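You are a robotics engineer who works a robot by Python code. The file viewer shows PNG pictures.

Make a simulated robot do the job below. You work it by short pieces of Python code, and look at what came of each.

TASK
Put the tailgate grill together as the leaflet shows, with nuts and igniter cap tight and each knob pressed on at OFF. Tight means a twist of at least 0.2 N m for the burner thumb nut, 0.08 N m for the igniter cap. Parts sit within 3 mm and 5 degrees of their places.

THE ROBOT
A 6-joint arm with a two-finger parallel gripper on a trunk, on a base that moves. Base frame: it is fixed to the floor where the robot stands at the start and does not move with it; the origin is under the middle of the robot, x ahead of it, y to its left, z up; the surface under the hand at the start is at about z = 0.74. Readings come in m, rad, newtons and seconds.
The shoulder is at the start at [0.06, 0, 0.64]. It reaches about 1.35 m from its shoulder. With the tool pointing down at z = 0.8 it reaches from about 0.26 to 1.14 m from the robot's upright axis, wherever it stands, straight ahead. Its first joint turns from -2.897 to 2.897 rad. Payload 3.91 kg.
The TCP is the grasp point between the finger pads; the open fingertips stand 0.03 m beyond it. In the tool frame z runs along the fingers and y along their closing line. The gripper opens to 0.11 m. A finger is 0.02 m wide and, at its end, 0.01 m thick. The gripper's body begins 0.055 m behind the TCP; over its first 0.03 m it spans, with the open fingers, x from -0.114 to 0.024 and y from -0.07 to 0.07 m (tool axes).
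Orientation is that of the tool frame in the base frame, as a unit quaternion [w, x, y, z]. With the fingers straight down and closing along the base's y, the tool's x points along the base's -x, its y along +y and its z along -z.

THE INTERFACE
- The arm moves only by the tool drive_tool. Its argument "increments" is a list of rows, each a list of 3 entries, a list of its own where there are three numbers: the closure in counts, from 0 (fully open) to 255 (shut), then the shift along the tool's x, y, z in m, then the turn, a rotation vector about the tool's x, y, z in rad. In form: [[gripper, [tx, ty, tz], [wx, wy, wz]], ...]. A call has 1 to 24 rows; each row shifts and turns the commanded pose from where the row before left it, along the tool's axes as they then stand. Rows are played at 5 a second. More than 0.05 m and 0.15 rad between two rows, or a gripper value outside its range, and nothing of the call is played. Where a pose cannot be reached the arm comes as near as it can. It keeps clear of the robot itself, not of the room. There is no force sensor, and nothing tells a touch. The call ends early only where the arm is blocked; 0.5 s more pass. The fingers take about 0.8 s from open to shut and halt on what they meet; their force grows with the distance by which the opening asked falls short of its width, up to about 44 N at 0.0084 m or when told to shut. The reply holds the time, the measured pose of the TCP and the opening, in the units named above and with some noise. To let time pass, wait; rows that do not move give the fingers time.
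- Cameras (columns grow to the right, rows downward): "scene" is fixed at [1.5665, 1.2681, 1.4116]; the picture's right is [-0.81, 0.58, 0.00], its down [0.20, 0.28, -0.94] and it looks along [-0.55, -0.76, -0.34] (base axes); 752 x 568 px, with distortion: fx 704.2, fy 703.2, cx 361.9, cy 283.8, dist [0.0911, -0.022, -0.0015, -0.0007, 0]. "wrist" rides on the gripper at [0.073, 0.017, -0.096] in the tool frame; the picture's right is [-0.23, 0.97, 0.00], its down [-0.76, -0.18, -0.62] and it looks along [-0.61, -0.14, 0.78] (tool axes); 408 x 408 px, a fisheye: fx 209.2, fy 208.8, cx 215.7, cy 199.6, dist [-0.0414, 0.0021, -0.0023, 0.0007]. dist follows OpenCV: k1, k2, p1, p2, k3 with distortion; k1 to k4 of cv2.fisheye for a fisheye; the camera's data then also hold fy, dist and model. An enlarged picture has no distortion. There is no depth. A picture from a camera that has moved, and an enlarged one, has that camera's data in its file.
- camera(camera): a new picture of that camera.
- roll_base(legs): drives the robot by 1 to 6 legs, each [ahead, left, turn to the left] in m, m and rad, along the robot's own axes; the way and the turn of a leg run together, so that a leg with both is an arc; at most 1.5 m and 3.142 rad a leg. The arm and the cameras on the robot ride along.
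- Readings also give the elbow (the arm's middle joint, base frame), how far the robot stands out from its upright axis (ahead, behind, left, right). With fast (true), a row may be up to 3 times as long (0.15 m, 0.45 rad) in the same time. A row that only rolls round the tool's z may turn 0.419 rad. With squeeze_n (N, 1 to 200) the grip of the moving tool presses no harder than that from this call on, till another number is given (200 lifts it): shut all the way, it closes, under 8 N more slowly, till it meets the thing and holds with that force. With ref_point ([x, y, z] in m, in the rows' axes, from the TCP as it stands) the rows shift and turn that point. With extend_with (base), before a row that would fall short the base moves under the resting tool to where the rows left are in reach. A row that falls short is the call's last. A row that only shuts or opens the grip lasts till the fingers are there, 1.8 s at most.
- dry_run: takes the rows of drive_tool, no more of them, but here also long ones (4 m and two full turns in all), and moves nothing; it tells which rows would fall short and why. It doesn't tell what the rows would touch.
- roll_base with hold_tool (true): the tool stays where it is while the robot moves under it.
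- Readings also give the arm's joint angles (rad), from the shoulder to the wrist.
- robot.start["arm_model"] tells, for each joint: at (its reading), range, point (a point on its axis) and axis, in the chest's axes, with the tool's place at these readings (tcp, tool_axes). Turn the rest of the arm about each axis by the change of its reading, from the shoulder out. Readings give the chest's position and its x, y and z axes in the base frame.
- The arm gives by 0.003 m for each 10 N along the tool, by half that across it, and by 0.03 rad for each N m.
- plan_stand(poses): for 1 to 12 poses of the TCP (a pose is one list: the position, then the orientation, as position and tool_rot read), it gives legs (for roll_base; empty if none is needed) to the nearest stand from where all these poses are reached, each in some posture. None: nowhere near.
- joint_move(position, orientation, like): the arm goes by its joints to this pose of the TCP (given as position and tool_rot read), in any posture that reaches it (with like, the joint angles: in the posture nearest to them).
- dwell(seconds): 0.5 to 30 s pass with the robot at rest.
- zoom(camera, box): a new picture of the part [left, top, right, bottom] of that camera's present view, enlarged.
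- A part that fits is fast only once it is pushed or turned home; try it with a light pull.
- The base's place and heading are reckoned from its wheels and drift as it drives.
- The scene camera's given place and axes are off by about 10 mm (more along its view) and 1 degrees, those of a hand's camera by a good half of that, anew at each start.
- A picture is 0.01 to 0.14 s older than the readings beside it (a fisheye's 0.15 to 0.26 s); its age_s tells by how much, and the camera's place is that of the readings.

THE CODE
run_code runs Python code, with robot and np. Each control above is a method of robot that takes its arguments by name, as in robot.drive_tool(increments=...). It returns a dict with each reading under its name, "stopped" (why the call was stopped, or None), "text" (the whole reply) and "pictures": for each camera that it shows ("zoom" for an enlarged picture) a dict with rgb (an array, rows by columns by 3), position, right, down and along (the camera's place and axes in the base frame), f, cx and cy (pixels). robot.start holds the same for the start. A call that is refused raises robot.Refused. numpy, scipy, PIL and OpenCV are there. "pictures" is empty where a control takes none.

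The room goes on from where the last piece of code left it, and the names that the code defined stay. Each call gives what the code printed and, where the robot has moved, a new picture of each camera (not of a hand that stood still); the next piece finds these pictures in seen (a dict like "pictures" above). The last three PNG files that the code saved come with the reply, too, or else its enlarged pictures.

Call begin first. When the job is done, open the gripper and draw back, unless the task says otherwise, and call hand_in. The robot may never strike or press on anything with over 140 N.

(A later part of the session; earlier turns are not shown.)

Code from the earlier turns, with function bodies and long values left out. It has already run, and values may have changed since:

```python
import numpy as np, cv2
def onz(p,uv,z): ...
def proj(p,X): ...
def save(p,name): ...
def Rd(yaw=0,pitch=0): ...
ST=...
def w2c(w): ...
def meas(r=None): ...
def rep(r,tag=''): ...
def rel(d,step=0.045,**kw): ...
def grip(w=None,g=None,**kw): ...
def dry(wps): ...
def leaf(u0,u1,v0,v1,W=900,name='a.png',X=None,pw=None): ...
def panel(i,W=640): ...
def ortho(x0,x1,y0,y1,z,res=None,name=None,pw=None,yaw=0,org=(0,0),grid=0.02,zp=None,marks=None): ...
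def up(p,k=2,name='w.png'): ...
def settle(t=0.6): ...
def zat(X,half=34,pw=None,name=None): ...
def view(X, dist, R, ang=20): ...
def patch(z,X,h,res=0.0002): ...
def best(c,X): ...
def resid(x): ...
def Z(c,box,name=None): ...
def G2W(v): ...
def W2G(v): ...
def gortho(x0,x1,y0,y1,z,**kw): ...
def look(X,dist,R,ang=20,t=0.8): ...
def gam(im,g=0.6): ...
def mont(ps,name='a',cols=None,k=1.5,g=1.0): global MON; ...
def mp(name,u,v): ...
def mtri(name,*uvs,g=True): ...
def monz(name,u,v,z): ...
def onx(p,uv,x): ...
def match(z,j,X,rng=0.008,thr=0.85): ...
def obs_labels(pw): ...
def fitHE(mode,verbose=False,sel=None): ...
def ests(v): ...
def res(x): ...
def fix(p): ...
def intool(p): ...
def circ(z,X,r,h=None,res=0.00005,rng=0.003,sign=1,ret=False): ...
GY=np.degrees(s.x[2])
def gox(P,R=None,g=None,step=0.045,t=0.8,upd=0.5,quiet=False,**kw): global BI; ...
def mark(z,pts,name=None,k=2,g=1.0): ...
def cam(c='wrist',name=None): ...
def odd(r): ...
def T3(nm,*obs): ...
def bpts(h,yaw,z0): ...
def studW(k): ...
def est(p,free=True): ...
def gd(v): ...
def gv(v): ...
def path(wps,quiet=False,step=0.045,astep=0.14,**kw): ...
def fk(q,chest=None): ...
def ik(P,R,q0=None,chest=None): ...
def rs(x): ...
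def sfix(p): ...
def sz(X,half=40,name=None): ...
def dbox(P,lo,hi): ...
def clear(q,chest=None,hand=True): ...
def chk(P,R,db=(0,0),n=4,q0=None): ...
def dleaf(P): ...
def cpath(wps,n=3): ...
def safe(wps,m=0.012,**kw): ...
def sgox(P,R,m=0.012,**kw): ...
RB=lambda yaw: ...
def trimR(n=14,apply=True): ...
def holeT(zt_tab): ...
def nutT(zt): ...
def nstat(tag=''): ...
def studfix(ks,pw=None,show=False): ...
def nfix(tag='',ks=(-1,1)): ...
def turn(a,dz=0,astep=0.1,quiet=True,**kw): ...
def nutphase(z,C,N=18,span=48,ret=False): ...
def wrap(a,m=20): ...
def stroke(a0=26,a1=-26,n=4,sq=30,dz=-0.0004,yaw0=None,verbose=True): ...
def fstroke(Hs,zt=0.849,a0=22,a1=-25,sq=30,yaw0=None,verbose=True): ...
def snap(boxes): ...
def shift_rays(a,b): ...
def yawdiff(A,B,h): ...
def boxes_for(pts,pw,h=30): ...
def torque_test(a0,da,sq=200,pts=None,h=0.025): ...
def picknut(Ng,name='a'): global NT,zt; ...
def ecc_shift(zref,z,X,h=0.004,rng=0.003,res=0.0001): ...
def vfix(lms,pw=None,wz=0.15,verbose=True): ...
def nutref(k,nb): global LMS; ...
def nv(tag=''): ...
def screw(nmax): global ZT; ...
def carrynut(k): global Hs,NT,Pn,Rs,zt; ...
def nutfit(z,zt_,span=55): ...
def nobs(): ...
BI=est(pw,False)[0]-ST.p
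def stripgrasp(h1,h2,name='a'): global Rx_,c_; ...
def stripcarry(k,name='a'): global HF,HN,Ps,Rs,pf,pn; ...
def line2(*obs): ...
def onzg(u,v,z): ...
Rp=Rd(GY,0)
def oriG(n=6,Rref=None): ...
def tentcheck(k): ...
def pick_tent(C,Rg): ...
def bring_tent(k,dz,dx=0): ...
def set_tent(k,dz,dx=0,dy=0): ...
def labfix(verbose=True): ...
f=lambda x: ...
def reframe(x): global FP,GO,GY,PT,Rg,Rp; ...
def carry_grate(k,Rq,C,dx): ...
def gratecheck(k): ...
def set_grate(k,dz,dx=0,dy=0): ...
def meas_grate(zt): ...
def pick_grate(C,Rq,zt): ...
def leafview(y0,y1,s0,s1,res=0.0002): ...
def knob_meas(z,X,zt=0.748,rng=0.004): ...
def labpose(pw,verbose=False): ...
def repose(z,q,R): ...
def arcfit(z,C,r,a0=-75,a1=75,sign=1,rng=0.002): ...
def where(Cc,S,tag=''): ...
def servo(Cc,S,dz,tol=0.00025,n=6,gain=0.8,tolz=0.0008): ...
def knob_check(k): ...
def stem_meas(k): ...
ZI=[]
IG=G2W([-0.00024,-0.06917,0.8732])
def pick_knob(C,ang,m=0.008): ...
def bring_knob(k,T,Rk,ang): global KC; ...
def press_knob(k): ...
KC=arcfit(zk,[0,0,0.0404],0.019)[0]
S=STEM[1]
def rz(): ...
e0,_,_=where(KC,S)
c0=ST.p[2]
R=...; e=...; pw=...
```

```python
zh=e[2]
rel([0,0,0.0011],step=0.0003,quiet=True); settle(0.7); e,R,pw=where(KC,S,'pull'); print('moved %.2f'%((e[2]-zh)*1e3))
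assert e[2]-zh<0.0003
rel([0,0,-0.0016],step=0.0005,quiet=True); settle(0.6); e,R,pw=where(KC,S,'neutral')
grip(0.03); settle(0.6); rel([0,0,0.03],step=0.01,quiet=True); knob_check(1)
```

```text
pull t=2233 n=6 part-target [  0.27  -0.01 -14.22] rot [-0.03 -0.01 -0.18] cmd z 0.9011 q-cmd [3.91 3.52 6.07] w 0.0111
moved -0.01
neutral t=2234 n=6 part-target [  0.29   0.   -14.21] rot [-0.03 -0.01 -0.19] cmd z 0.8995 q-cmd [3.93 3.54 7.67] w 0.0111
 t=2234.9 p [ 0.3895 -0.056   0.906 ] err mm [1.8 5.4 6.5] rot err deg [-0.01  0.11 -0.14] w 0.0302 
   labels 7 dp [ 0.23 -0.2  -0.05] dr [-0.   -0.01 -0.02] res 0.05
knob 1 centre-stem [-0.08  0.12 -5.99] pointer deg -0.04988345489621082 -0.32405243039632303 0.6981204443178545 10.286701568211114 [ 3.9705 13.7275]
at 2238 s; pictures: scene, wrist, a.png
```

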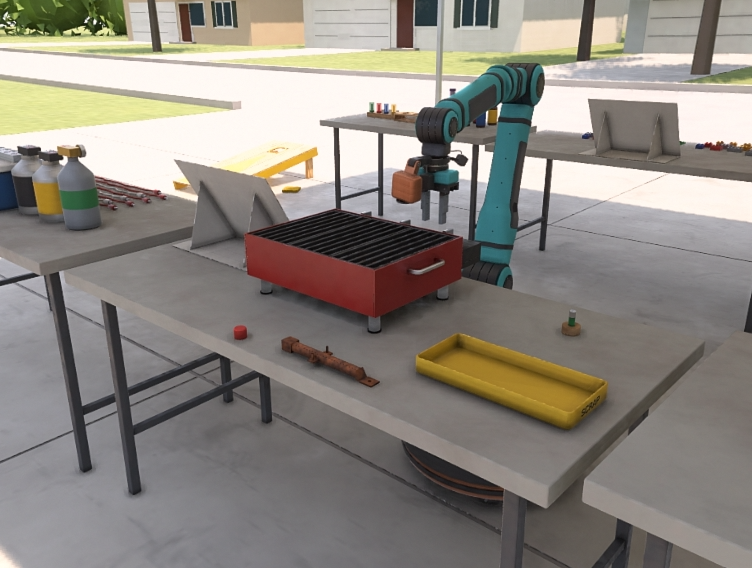

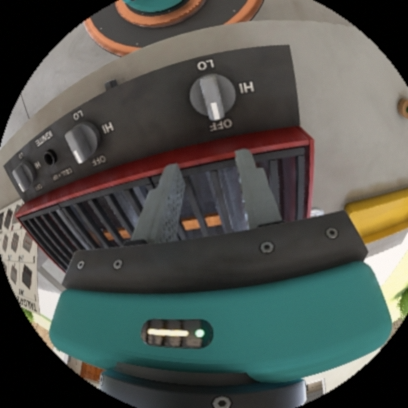

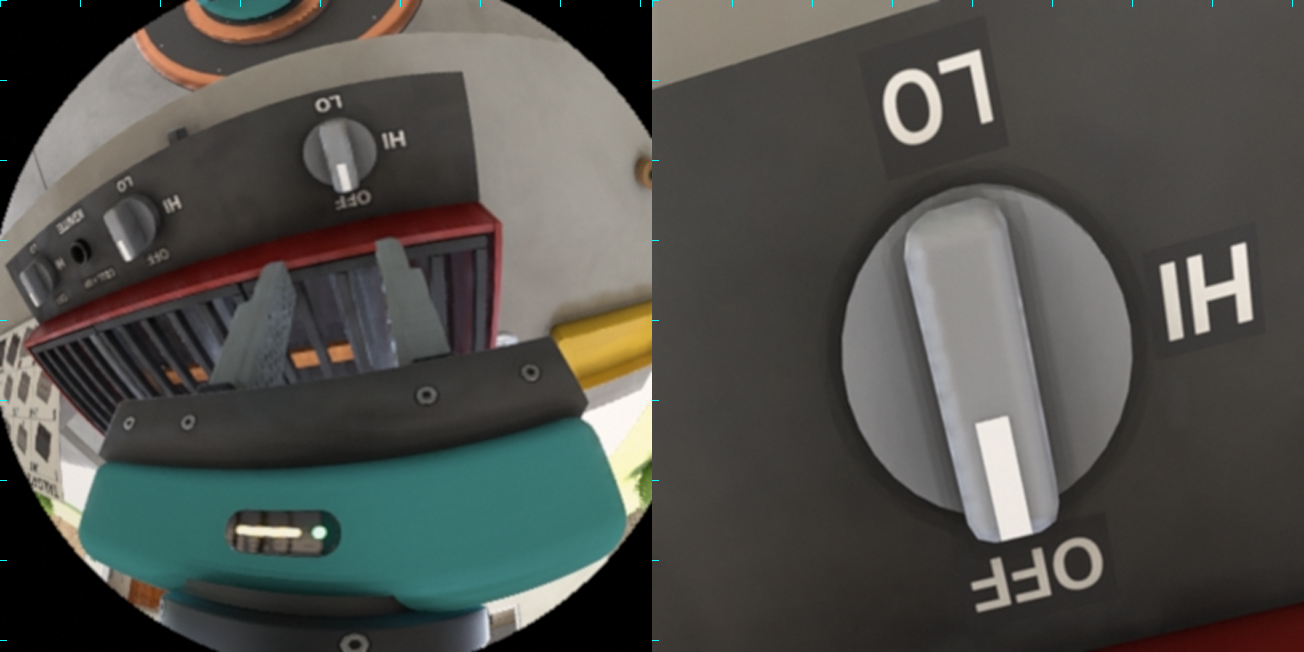

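```python
safe([(G2W([0.06,0.35,0.98])-BI,Rp,w2c(0.05))])
B0=G2W([0.062,0.516,0.78]); ZB=[]
for P,R in [((0.125,0.50,0.87),Rp),((0.05,0.516,0.85),Rd(GY,20)),((0.062,0.50,0.85),Rd(GY-90,15)),((0.062,0.53,0.85),Rd(GY+90,15))]:
    if R is not Rp and abs(R[0,0]-ST.R[0,0])+abs(R[1,0]-ST.R[1,0])>1.8: safe([(G2W([0.062,0.516,0.88])-BI,Rp)])
    pw=sgox(G2W(P),R); pw=gox(G2W(P),None,quiet=True); ZB.append(zat(B0,34,pw))
mont(ZB,'b',2,1.7,0.9); z=sz(B0,14,'s')
```

```text
clearance [(0.109, 'body/box'), (0.112, 'neck/box'), (0.143, 'body/panel')] q [-0.87 -0.21  0.    1.95  0.    1.41  0.65]
 t=2239.9 p [0.4045 0.1625 0.9803] err mm [3.2 5.7 6.8] rot err deg [-0.35  0.08 -0.26] w 0.0502 
clearance [(0.144, 'upper/table'), (0.153, 'body/box'), (0.181, 'body/panel')] q [-1.    0.07  0.    1.87  0.    1.2   0.78]
t=2242 G [0.1254 0.5028 0.8683] err mm (G) [ 0.4  2.8 -1.7] rot [-0.13  0.22 -0.1 ] w 0.0502
clearance [(0.148, 'upper/table'), (0.153, 'body/table'), (0.162, 'neck/table')] q [-1.22 -0.05  0.    2.06 -0.35  0.96  1.17]
t=2246 G [0.0503 0.5165 0.8514] err mm (G) [0.3 0.5 1.4] rot [-0.25  0.25 -0.11] w 0.0502
clearance [(0.15, 'upper/table'), (0.169, 'body/table'), (0.176, 'neck/table')] q [-1.1   0.01  0.    1.91  0.    1.22  0.87]
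 t=2248.6 p [0.3699 0.3236 0.8798] err mm [3.2 5.2 6.8] rot err deg [ 0.   -0.   -0.26] w 0.0502 
clearance [(0.145, 'upper/table'), (0.157, 'body/table'), (0.165, 'neck/table')] q [-1.14  0.08  0.    1.91 -0.16  1.37  2.53]
t=2252 G [0.0634 0.4982 0.8492] err mm (G) [ 1.4 -1.8 -0.8] rot [0.   0.16 0.37] w 0.0502
clearance [(0.146, 'upper/table'), (0.159, 'body/table'), (0.168, 'neck/table')] q [-1.1   0.01  0.    1.91  0.    1.22  0.87]
 t=2256.7 p [0.3693 0.325  0.88  ] err mm [3.2 5.6 6.6] rot err deg [-0.34 -0.04 -0.03] w 0.0502 
clearance [(0.15, 'upper/table'), (0.157, 'body/table'), (0.165, 'neck/table')] q [-1.05 -0.02  0.    2.02  0.22  0.96 -0.85]
t=2261 G [0.0611 0.5311 0.85  ] err mm (G) [-0.9  1.1  0. ] rot [ 0.01  0.3  -0.01] w 0.0502
at 2262 s; pictures: scene, wrist, b.png, s.png
```

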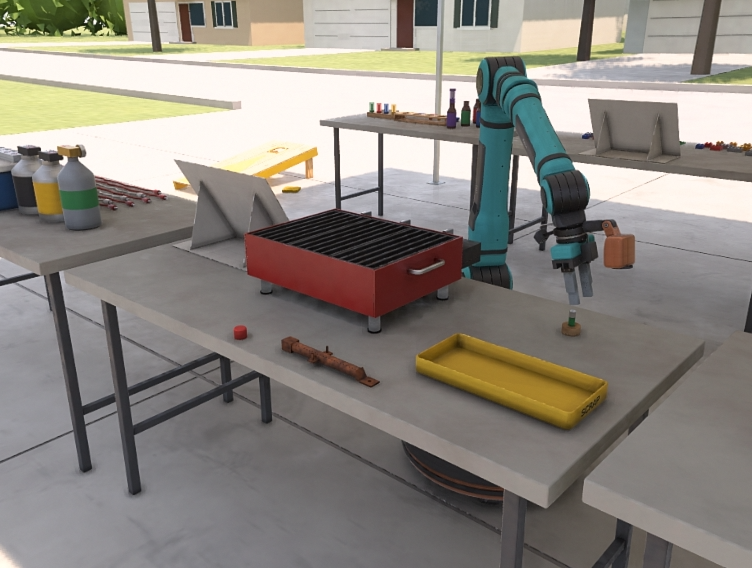

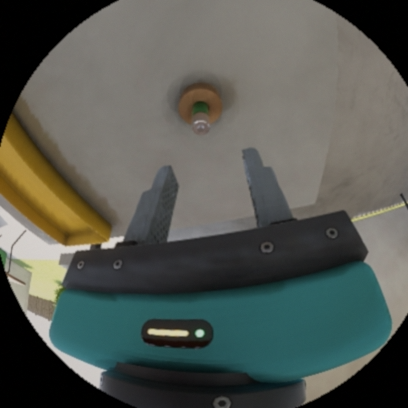

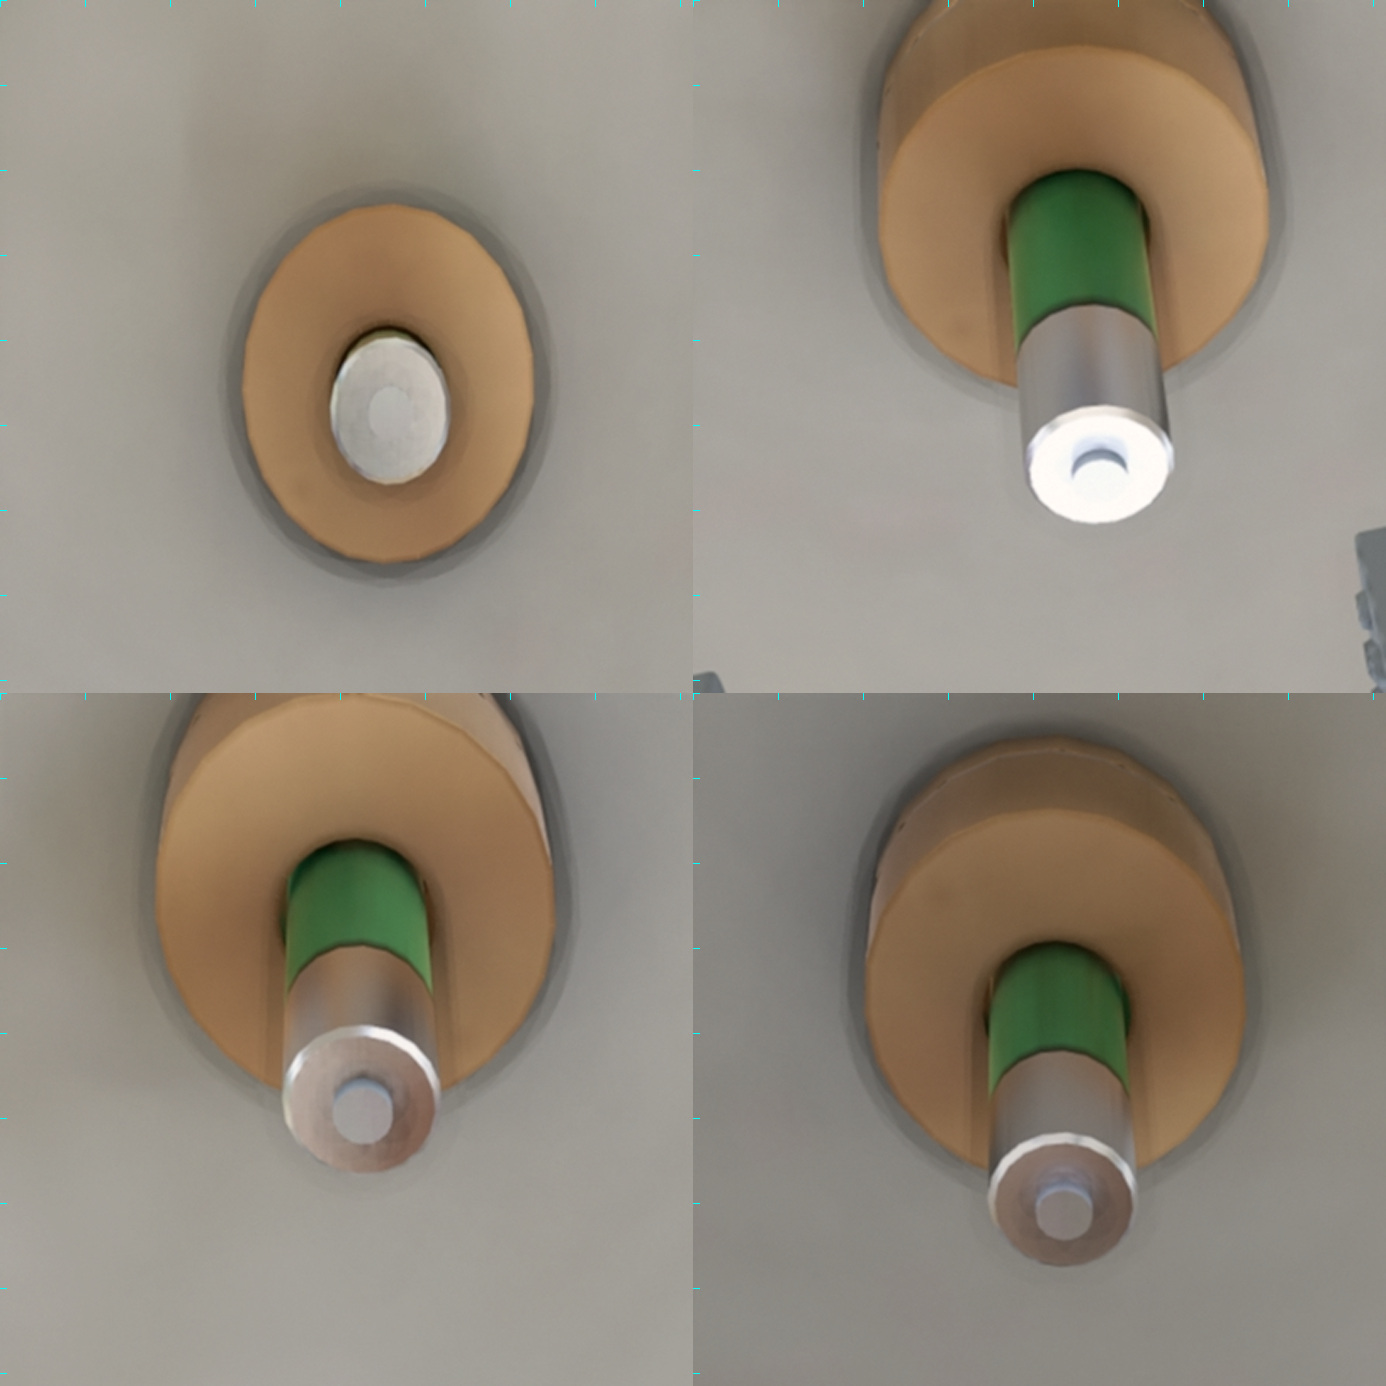

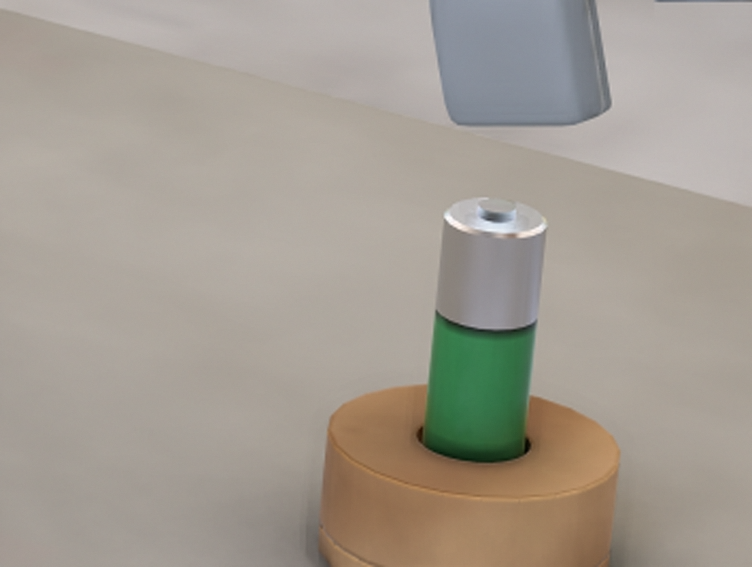

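```python
NB=mtri('b',(390,412),(1099,480),(362,1114),(1064,1214)); HT=mtri('b',(388,383),(1074,220),(355,900),(1055,995))
for r in (0.0065,0.007,0.00725,0.0075):
    print(r,[(np.round(W2G(y)[:2]*1000,1).tolist(),round(m,2)) for y,m,_ in [circ(z,NB-[0,0,0.002],r,rng=0.001,ret=True) for z in ZB[:2]]])
ims=[]
for z in (ZI[0],ZI[1],ZI[3]):
    pts=[IG+[r*np.cos(a),r*np.sin(a),-d] for r,d in ((0.009,0.0),(0.008,0.010),(0.008,0.036)) for a in np.linspace(0,2*np.pi,13)]
    im=mark(z,pts,None,4,0.5); u,v=(proj(z,IG)*4).astype(int); ims.append(im[v-300:v+300,u-300:u+300])
save(np.hstack([cv2.resize(i,(500,500)) for i in ims]),'a.png')
```

```text
W [0.3693 0.3278 0.7945] G [0.0631 0.5203 0.7945] [0.6, 0.6, 0.2, 0.7]
W [0.369  0.328  0.7555] G [0.0628 0.5205 0.7555] [0.5, 0.4, 0.5, 0.3]
0.0065 [([63.2, 519.8], 0.47), ([63.1, 520.0], 0.53)]
0.007 [([63.6, 519.9], 0.66), ([62.5, 520.1], 0.47)]
0.00725 [([63.4, 520.2], 0.32), ([62.6, 520.7], 0.34)]
0.0075 [([63.5, 519.0], 0.22), ([62.5, 521.1], 0.28)]
at 2262 s; pictures: a.png
```

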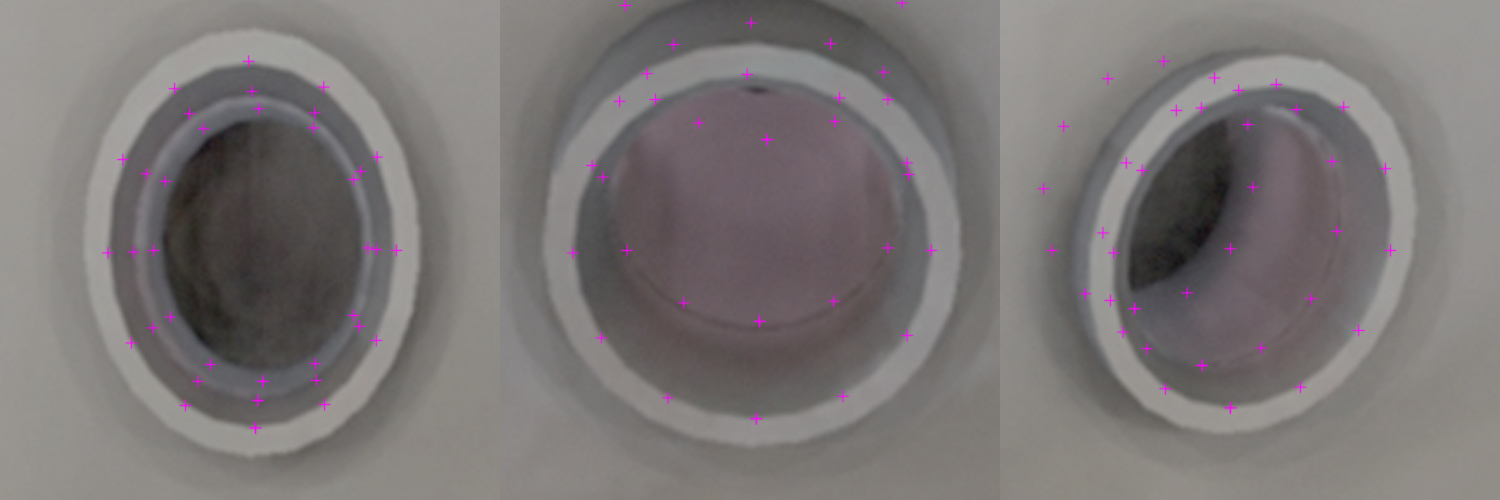

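```python
T=G2W([0.063,0.5203,0.813])
safe([(G2W([0.063,0.52,0.88])-BI,Rp,w2c(0.028))])
pw=gox(T+[0,0,0.035],None,step=0.015); trimR(1); pw=gox(T+[0,0,0.020],Rp,step=0.01); pw=gox(T+[0,0,0.018],None)
z=zat(NB,34,pw); Y,m,im=circ(z,NB-[0,0,0.002],0.007,rng=0.002,ret=True); print(W2G(Y),m)
pw=gox(T+[0,0,0.004],None,step=0.005,upd=0.4); pw=gox(T,None,step=0.004,upd=0)
z2=zat(NB,40,pw); 
mont([mark(z,[NB,Y]),mark(z2,[NB,pw['tcp']-[0,0,pw['tcp'][2]-NB[2]]])],'a',2,1.6); s=sz(NB,16,'s')
```

```text
clearance [(0.149, 'upper/table'), (0.159, 'body/table'), (0.168, 'neck/table')] q [-1.1   0.02  0.    1.91  0.    1.22  0.88]
 t=2264.8 p [0.3704 0.3266 0.8802] err mm [3.6 4.  6.9] rot err deg [-0.01  0.11 -0.26] w 0.0282 
t=2267 G [0.0648 0.5199 0.8477] err mm (G) [ 1.8 -0.4 -0.3] rot [-0.08  0.09  0.01] w 0.0282
rot offset [-0.1033  0.0733  0.0136] sd [0. 0. 0.]
t=2268 G [0.0623 0.5203 0.8331] err mm (G) [-0.7  0.   0.1] rot [-0.03  0.06 -0.09] w 0.0282
t=2270 G [0.063  0.5201 0.8307] err mm (G) [ 0.  -0.2 -0.3] rot [-0.05  0.09 -0.02] w 0.0282
[0.0628 0.5206 0.7925] 0.2951448463082446
t=2272 G [0.0627 0.521  0.8176] err mm (G) [-0.3  0.7  0.6] rot [ 0.01  0.08 -0.04] w 0.0282
t=2273 G [0.0631 0.5195 0.8116] err mm (G) [ 0.1 -0.8 -1.4] rot [-0.05  0.06 -0.09] w 0.0282
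at 2273 s; pictures: scene, wrist, a.png, s.png
```

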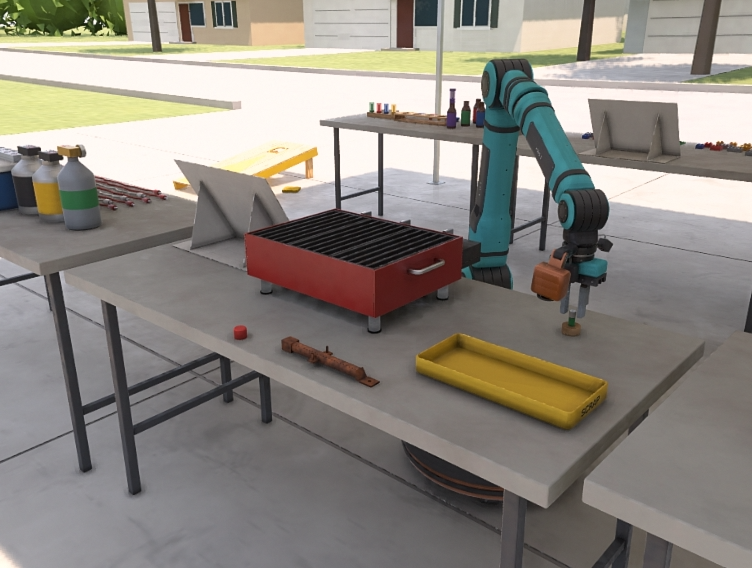

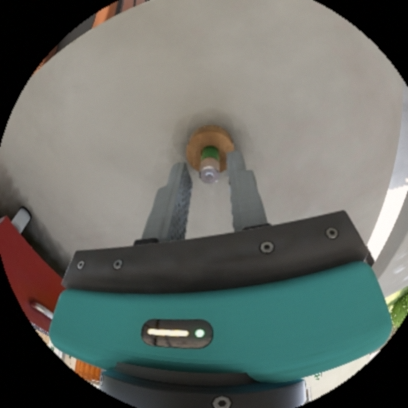

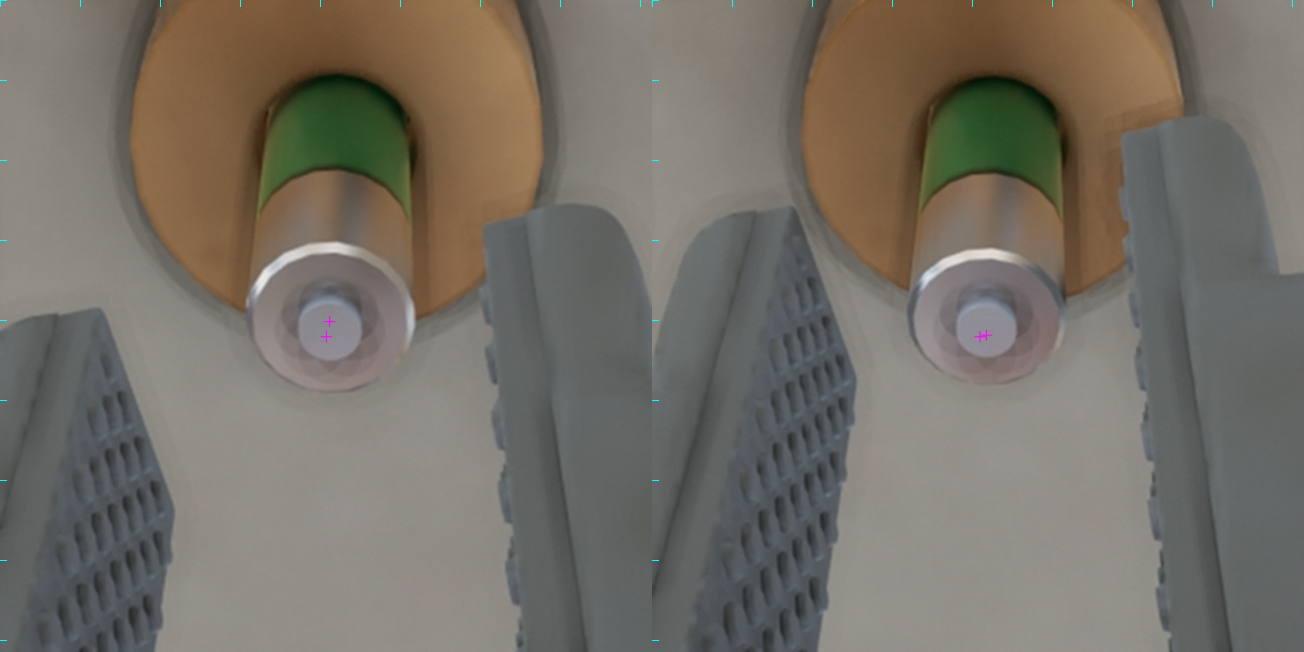

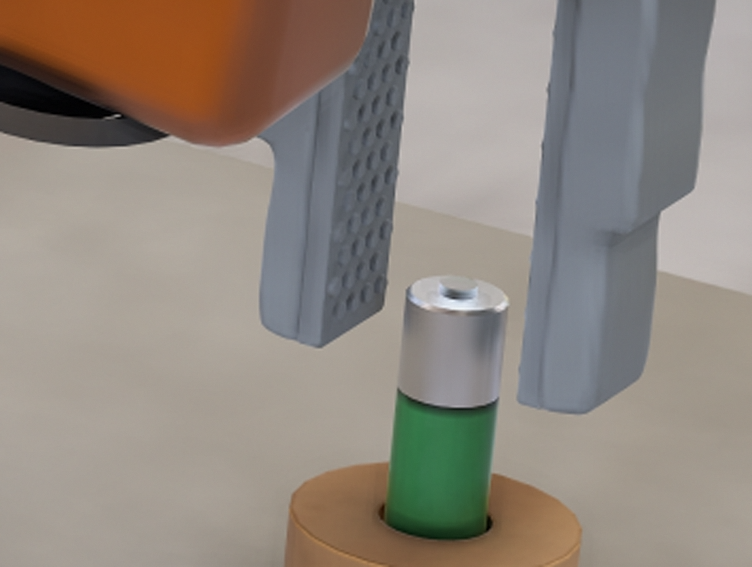

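```python
rel(gd([-0.0003,0.0007,0.0003]),quiet=True); settle(0.5)
r=grip(g=255,squeeze_n=20); settle(0.6); pw1=cam(); qB=est(pw1,False)[0]; print('grasp at',ST.last['gripper_width'],W2G(qB))
CB=[180,120,248,188]
z0=intool(Z('wrist',CB))
rel([0,0,0.018],step=0.003,quiet=True); settle(0.5); s1=sz(NB,22)
rel([0,0,0.03],step=0.008,quiet=True); settle(0.6); pw=cam()
z1=intool(Z('wrist',CB)); s2=sz(NB+[0,0,0.015],22)
mont([z0,z1],'a',2,1.6); save(np.hstack([s1['rgb'][:560],s2['rgb'][:560]]),'s.png')
```

```text
t=2275.8 p [0.3692 0.329  0.8136] err mm [3.4 5.6 7. ] rot err deg [-0.    0.    0.09] w 0.0125 
grasp at 0.0125 [0.0634 0.52   0.8136]
at 2280 s; pictures: scene, wrist, a.png, s.png
```

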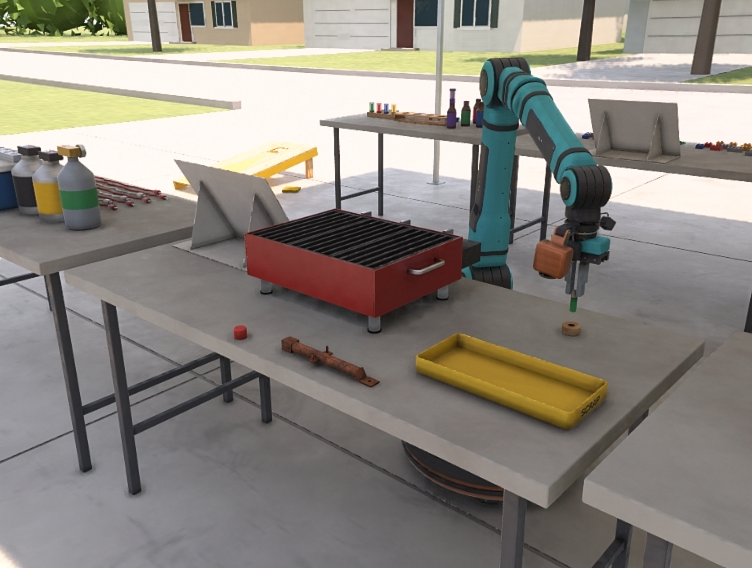

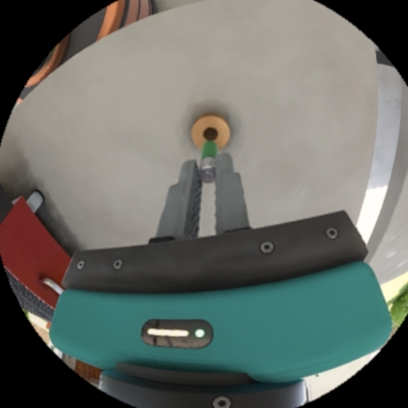

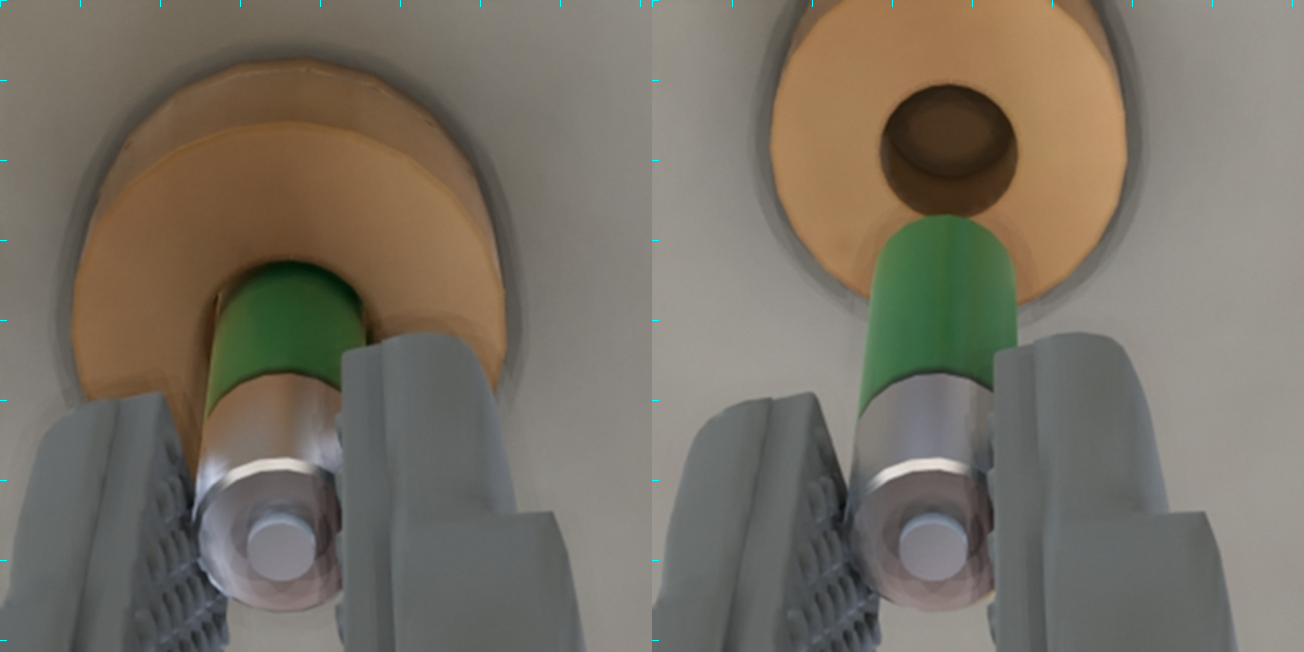

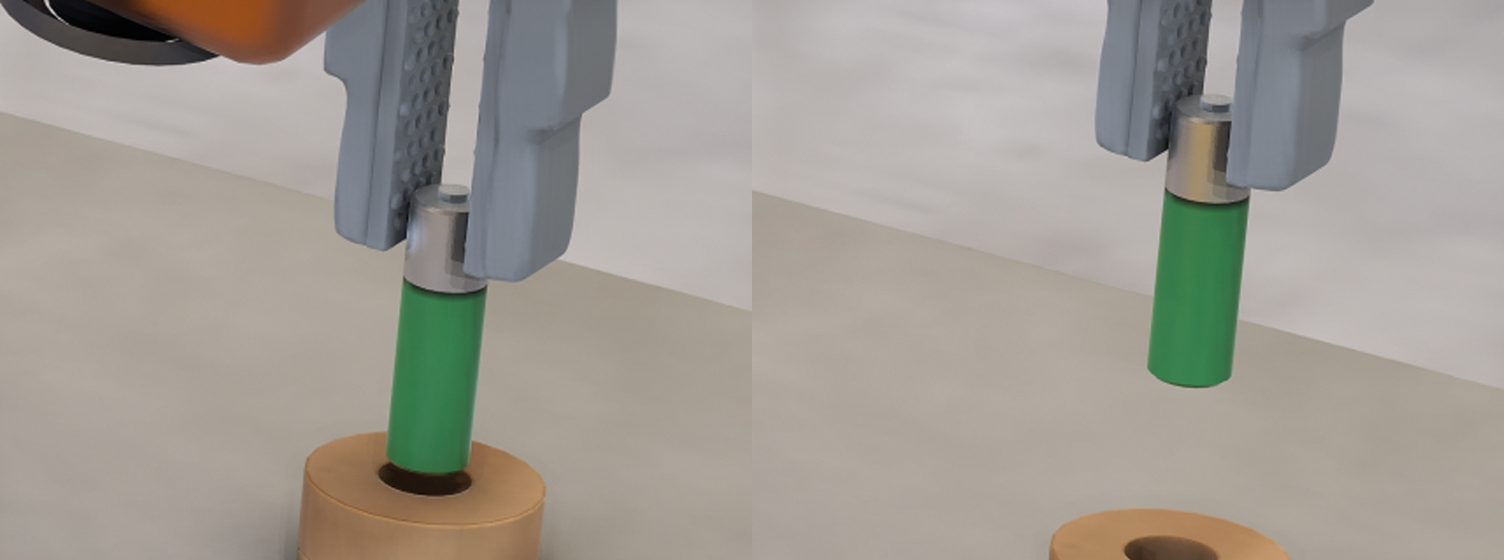

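```python
q=pw['tcp']; a=proj(s2,q-[0,0,0.0195]); 
print([ (h,np.round(np.linalg.norm(proj(s2,q-[0,0,0.0195+h])-a),1)) for h in (0.049,0.0505,0.052)],'seen ~272')
def tp(z,u,v,k,zt):
    return onz(z,((u+.5)/k-.5,(v+.5)/k-.5),zt)
for zt in (0.019,0.020): print('nub',tp(z1,933-652,548,1.6,zt)*1000)
safe([(G2W([0.063,0.52,1.02])-BI,Rp),(G2W([0.03,0.2,1.02])-BI,Rp),(G2W([0.0,-0.069,1.0])-BI,Rp)],step=0.035)
pw=gox(IG+[0,0,0.10],Rp,step=0.01); trimR(1)
zc=intool(Z('wrist',CB))
def greenarc(z,C,r=0.007):
    g=dict(z); im=z['rgb'].astype(np.float32); y=np.clip((im[...,1]-0.5*(im[...,0]+im[...,2]))*4,0,255); g['rgb']=np.dstack([y,y,y]); return arcfit(g,C,r,-70,70,rng=0.002)
for zb in (0.069,0.070,0.071): print(greenarc(zc,[0,0,zb]))
C=greenarc(zc,[0,0,0.070])[0]
save(mark(zc,[C+[0.007*np.cos(a),0.007*np.sin(a),dz] for a in np.linspace(0,2*np.pi,19) for dz in (0,-0.049)],None,2,0.7),'a.png')
```

```text
[(0.049, np.float64(266.7)), (0.0505, np.float64(274.7)), (0.052, np.float64(282.8))] seen ~272
nub [ 0.3042  0.0956 19.    ]
nub [-0.295  -0.0776 20.    ]
clearance [(0.149, 'upper/table'), (0.155, 'body/box'), (0.162, 'neck/box')] q [ 0.19 -0.43  0.    2.08 -0.    1.5  -0.42]
 t=2286.0 p [ 0.4377 -0.263   0.9984] err mm [2.6 2.8 5.1] rot err deg [ 0.   -0.    0.09] w 0.0125 
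t=2288 G [-0.0007 -0.0694  0.9728] err mm (G) [-0.5 -0.2 -0.4] rot [0.04 0.   0.05] w 0.0125
rot offset [0.0391 0.0104 0.0477] sd [0. 0. 0.]
(array([-0.0008, -0.0002,  0.069 ]), np.float64(0.02464927452575788), array([-0.7023, -0.1672,  6.9167]))
(array([-0.0012, -0.0003,  0.07  ]), np.float64(0.023864050368705043), array([-1.1198, -0.2831,  6.948 ]))
(array([-0.0016, -0.0004,  0.071 ]), np.float64(0.0205322608423774), array([-1.5327, -0.4125,  6.9742]))
at 2288 s; pictures: scene, wrist, a.png
```

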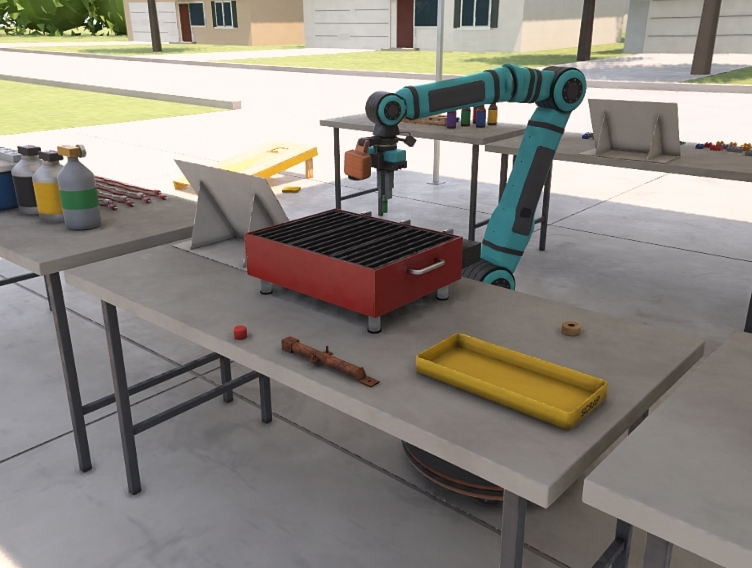

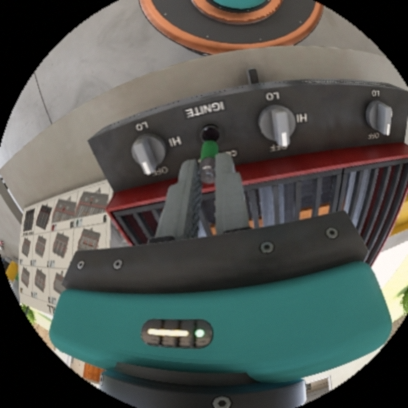

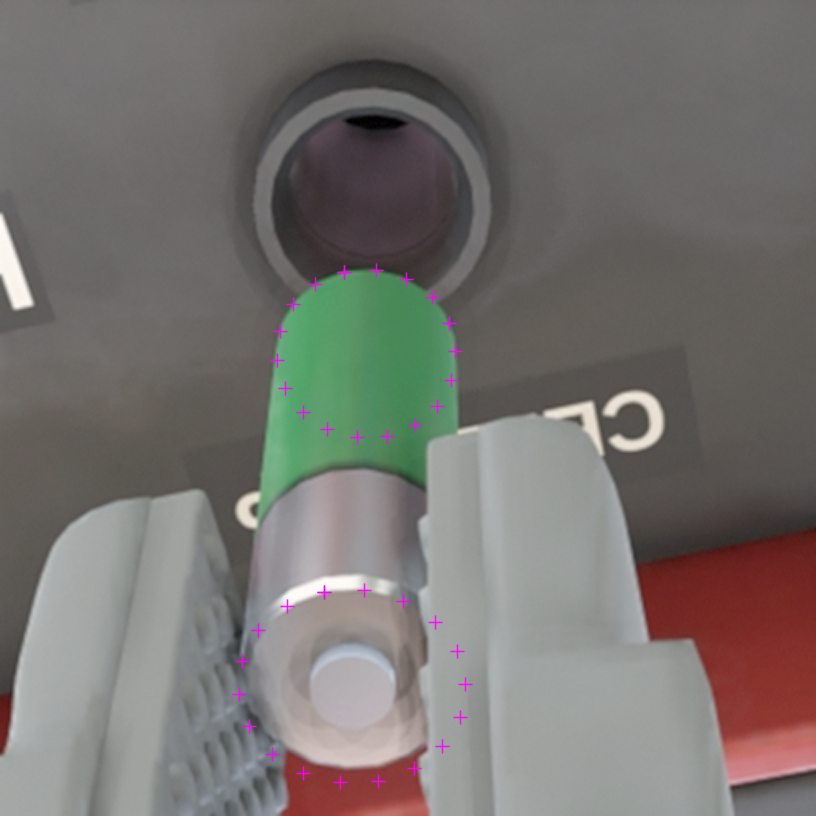

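```python
CC=np.array([-0.0006,-0.0001,0.0696])
pw=gox(IG-Rp@CC+[0,0,0.005],Rp,step=0.006)
print(servo(CC,IG,0.002,tol=0.0003))
e0,_,_=where(CC,IG); c0=ST.p[2]
for dz in [0.004,0.003,0.002,0.002,0.003,0.004,0.004,0.004,0.004,0.003,0.002,0.002,0.002]:
    e,R,pw=where(CC,IG) if dz==0 else (e0 if ST.p[2]==c0 else e,None,None)
    cor=-0.5*e*[1,1,0] if e[2]>-0.007 else np.zeros(3)
    rel(cor+[0,0,-dz],step=0.0015,quiet=True); settle(0.6); e,R,pw=where(CC,IG,'in')
    lag=(e[2]-e0[2])-(ST.p[2]-c0)
    if lag>0.0016: print('contact, lag',lag); break
zc2=intool(Z('wrist',CB)); mont([zc,zc2],'a',2,1.6,0.7)
```

```text
t=2290 G [-0.001  -0.0692  0.9488] err mm (G) [-0.2 -0.1  1. ] rot [0.05 0.01 0.05] w 0.0125
 t=2290 n=6 part-target [ 0.22 -0.08  5.59] rot [ 0.05  0.   -0.12] cmd z 0.9413 q-cmd [3.93 3.99 7.05] w 0.0125
 t=2292 n=4 part-target [0.41 0.52 2.63] rot [ 0.04  0.   -0.1 ] cmd z 0.9385 q-cmd [4.3  4.54 6.97] w 0.0125
 t=2293 n=6 part-target [-0.16  0.39  1.67] rot [ 0.06  0.02 -0.12] cmd z 0.9380 q-cmd [4.08 4.81 6.51] w 0.0125
 t=2294 n=5 part-target [-0.07 -0.49  1.68] rot [ 0.07  0.02 -0.1 ] cmd z 0.9382 q-cmd [4.05 4.22 6.25] w 0.0125
 t=2295 n=5 part-target [0.12 0.1  1.75] rot [ 0.07  0.01 -0.09] cmd z 0.9385 q-cmd [4.17 4.42 6.07] w 0.0125
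True
 t=2295 n=5 part-target [0.12 0.1  1.75] rot [ 0.07  0.01 -0.09] cmd z 0.9385 q-cmd [4.17 4.42 6.07] w 0.0125
in t=2296 n=5 part-target [ 0.29 -0.21 -1.33] rot [ 0.04  0.01 -0.13] cmd z 0.9345 q-cmd [4.39 4.19 6.99] w 0.0125
in t=2298 n=4 part-target [-0.13  0.29 -4.47] rot [ 0.08 -0.02 -0.09] cmd z 0.9315 q-cmd [4.09 4.54 6.85] w 0.0125
in t=2300 n=4 part-target [ 0.08 -0.02 -6.47] rot [ 0.1   0.05 -0.12] cmd z 0.9295 q-cmd [4.32 4.35 6.85] w 0.0125
in t=2301 n=4 part-target [-0.55 -0.13 -8.61] rot [ 0.02 -0.01 -0.11] cmd z 0.9275 q-cmd [3.66 4.32 6.71] w 0.0125
in t=2302 n=4 part-target [ -0.73  -0.16 -11.54] rot [ 0.11 -0.09 -0.08] cmd z 0.9245 q-cmd [3.37 4.19 6.78] w 0.0125
in t=2304 n=4 part-target [ -0.63  -0.35 -15.35] rot [ 0.06  0.01 -0.11] cmd z 0.9205 q-cmd [3.59 4.05 6.97] w 0.0125
in t=2305 n=5 part-target [ -0.44   0.17 -19.37] rot [ 0.18  0.03 -0.09] cmd z 0.9165 q-cmd [3.81 4.43 6.95] w 0.0125
in t=2307 n=5 part-target [ -0.21  -0.03 -23.2 ] rot [ 0.18  0.   -0.08] cmd z 0.9125 q-cmd [4.01 4.23 7.12] w 0.0125
in t=2308 n=5 part-target [  0.18  -0.4  -27.03] rot [ 0.16  0.02 -0.1 ] cmd z 0.9085 q-cmd [4.42 3.88 7.29] w 0.0125
in t=2310 n=5 part-target [ -0.08   0.14 -30.  ] rot [ 0.16 -0.01 -0.09] cmd z 0.9055 q-cmd [4.12 4.43 7.31] w 0.0125
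in t=2311 n=5 part-target [ -0.69   0.04 -31.95] rot [ 0.2   0.02 -0.1 ] cmd z 0.9035 q-cmd [3.56 4.28 7.36] w 0.0125
in t=2312 n=5 part-target [ -0.63  -0.34 -34.02] rot [ 0.16  0.05 -0.1 ] cmd z 0.9015 q-cmd [3.65 3.94 7.3 ] w 0.0125
in t=2314 n=5 part-target [ -0.43   0.29 -36.12] rot [ 0.19  0.04 -0.07] cmd z 0.8995 q-cmd [3.83 4.55 7.19] w 0.0125
at 2314 s; pictures: scene, wrist, a.png
```

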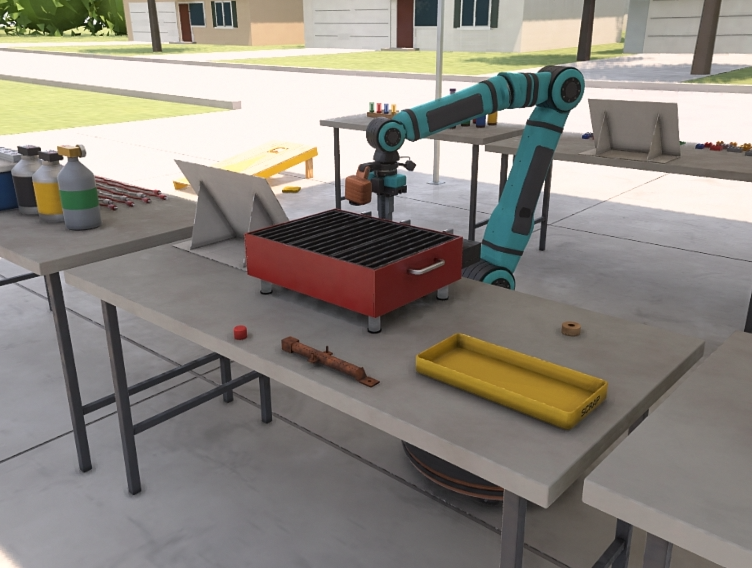

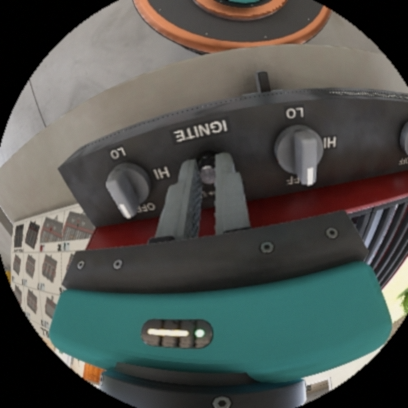

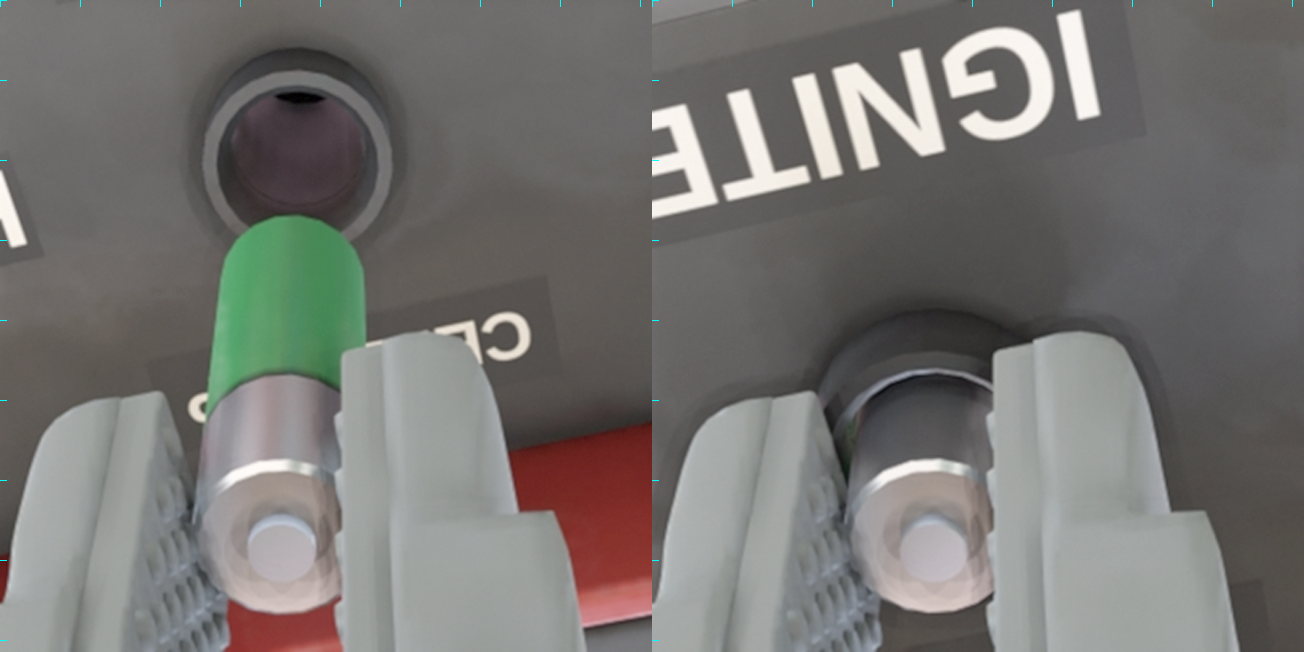

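```python
for i in range(3):
    rel([0.0002,0,-0.001],step=0.001,quiet=True); settle(0.6); e,R,pw=where(CC,IG,'in')
    q=IG+e-R@CC
    if q[2]-ST.p[2]>0.0072+0.0009 or e[2]<-0.0383: break
zA=intool(Z('wrist',CB))
grip(0.026); settle(0.8); zB=intool(Z('wrist',CB))
rel([0,0,0.03],step=0.008,quiet=True)
ZC=[]
for P in [(0.073,-0.087,0.955),(0.0,-0.07,0.95),(0.04,-0.02,0.955),(0.04,-0.13,0.96)]:
    pw=sgox(G2W(P),Rp,g=w2c(0.05),quiet=True); q,Rr,n=labpose(pw,True); ZC.append(repose(zat(IG,34,pw),q,Rr))
mont([zA,zB],'a',2,1.4,0.7); mont(ZC,'b',2,1.7,0.7)
```

```text
in t=2315 n=5 part-target [  0.39   0.1  -37.05] rot [ 0.22  0.03 -0.08] cmd z 0.8985 q-cmd [4.44 4.37 7.26] w 0.0125
in t=2316 n=5 part-target [ -0.19   0.01 -37.03] rot [ 0.2   0.03 -0.07] cmd z 0.8975 q-cmd [3.67 4.33 8.29] w 0.0125
 t=2316.7 p [ 0.4372 -0.2621  0.9054] err mm [2.7 4.3 7.9] rot err deg [0.23 0.03 0.09] w 0.0257 
clearance [(0.096, 'body/box'), (0.1, 'neck/box'), (0.13, 'body/panel')] q [ 0.15 -0.3   0.    2.06 -0.    1.38 -0.38]
   labels 7 dp [0.14 0.84 0.28] dr [ 0.04  0.02 -0.06] res 0.04
clearance [(0.105, 'body/box'), (0.11, 'neck/box'), (0.139, 'body/panel')] q [ 0.18 -0.43  0.    2.16 -0.    1.41 -0.41]
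   labels 7 dp [ 0.4   0.17 -0.55] dr [ 0.03  0.01 -0.13] res 0.02
clearance [(0.107, 'body/box'), (0.112, 'neck/box'), (0.141, 'body/panel')] q [ 0.02 -0.39  0.    2.13 -0.    1.4  -0.24]
   labels 7 dp [-0.08 -0.42 -0.17] dr [-0.04 -0.   -0.07] res 0.04
clearance [(0.111, 'body/box'), (0.114, 'neck/box'), (0.141, 'body/leaf')] q [ 0.28 -0.32  0.    2.07 -0.    1.39 -0.51]
   labels 5 dp [0.61 0.23 0.6 ] dr [ 0.05 -0.   -0.04] res 0.04
at 2326 s; pictures: scene, wrist, a.png, b.png
```

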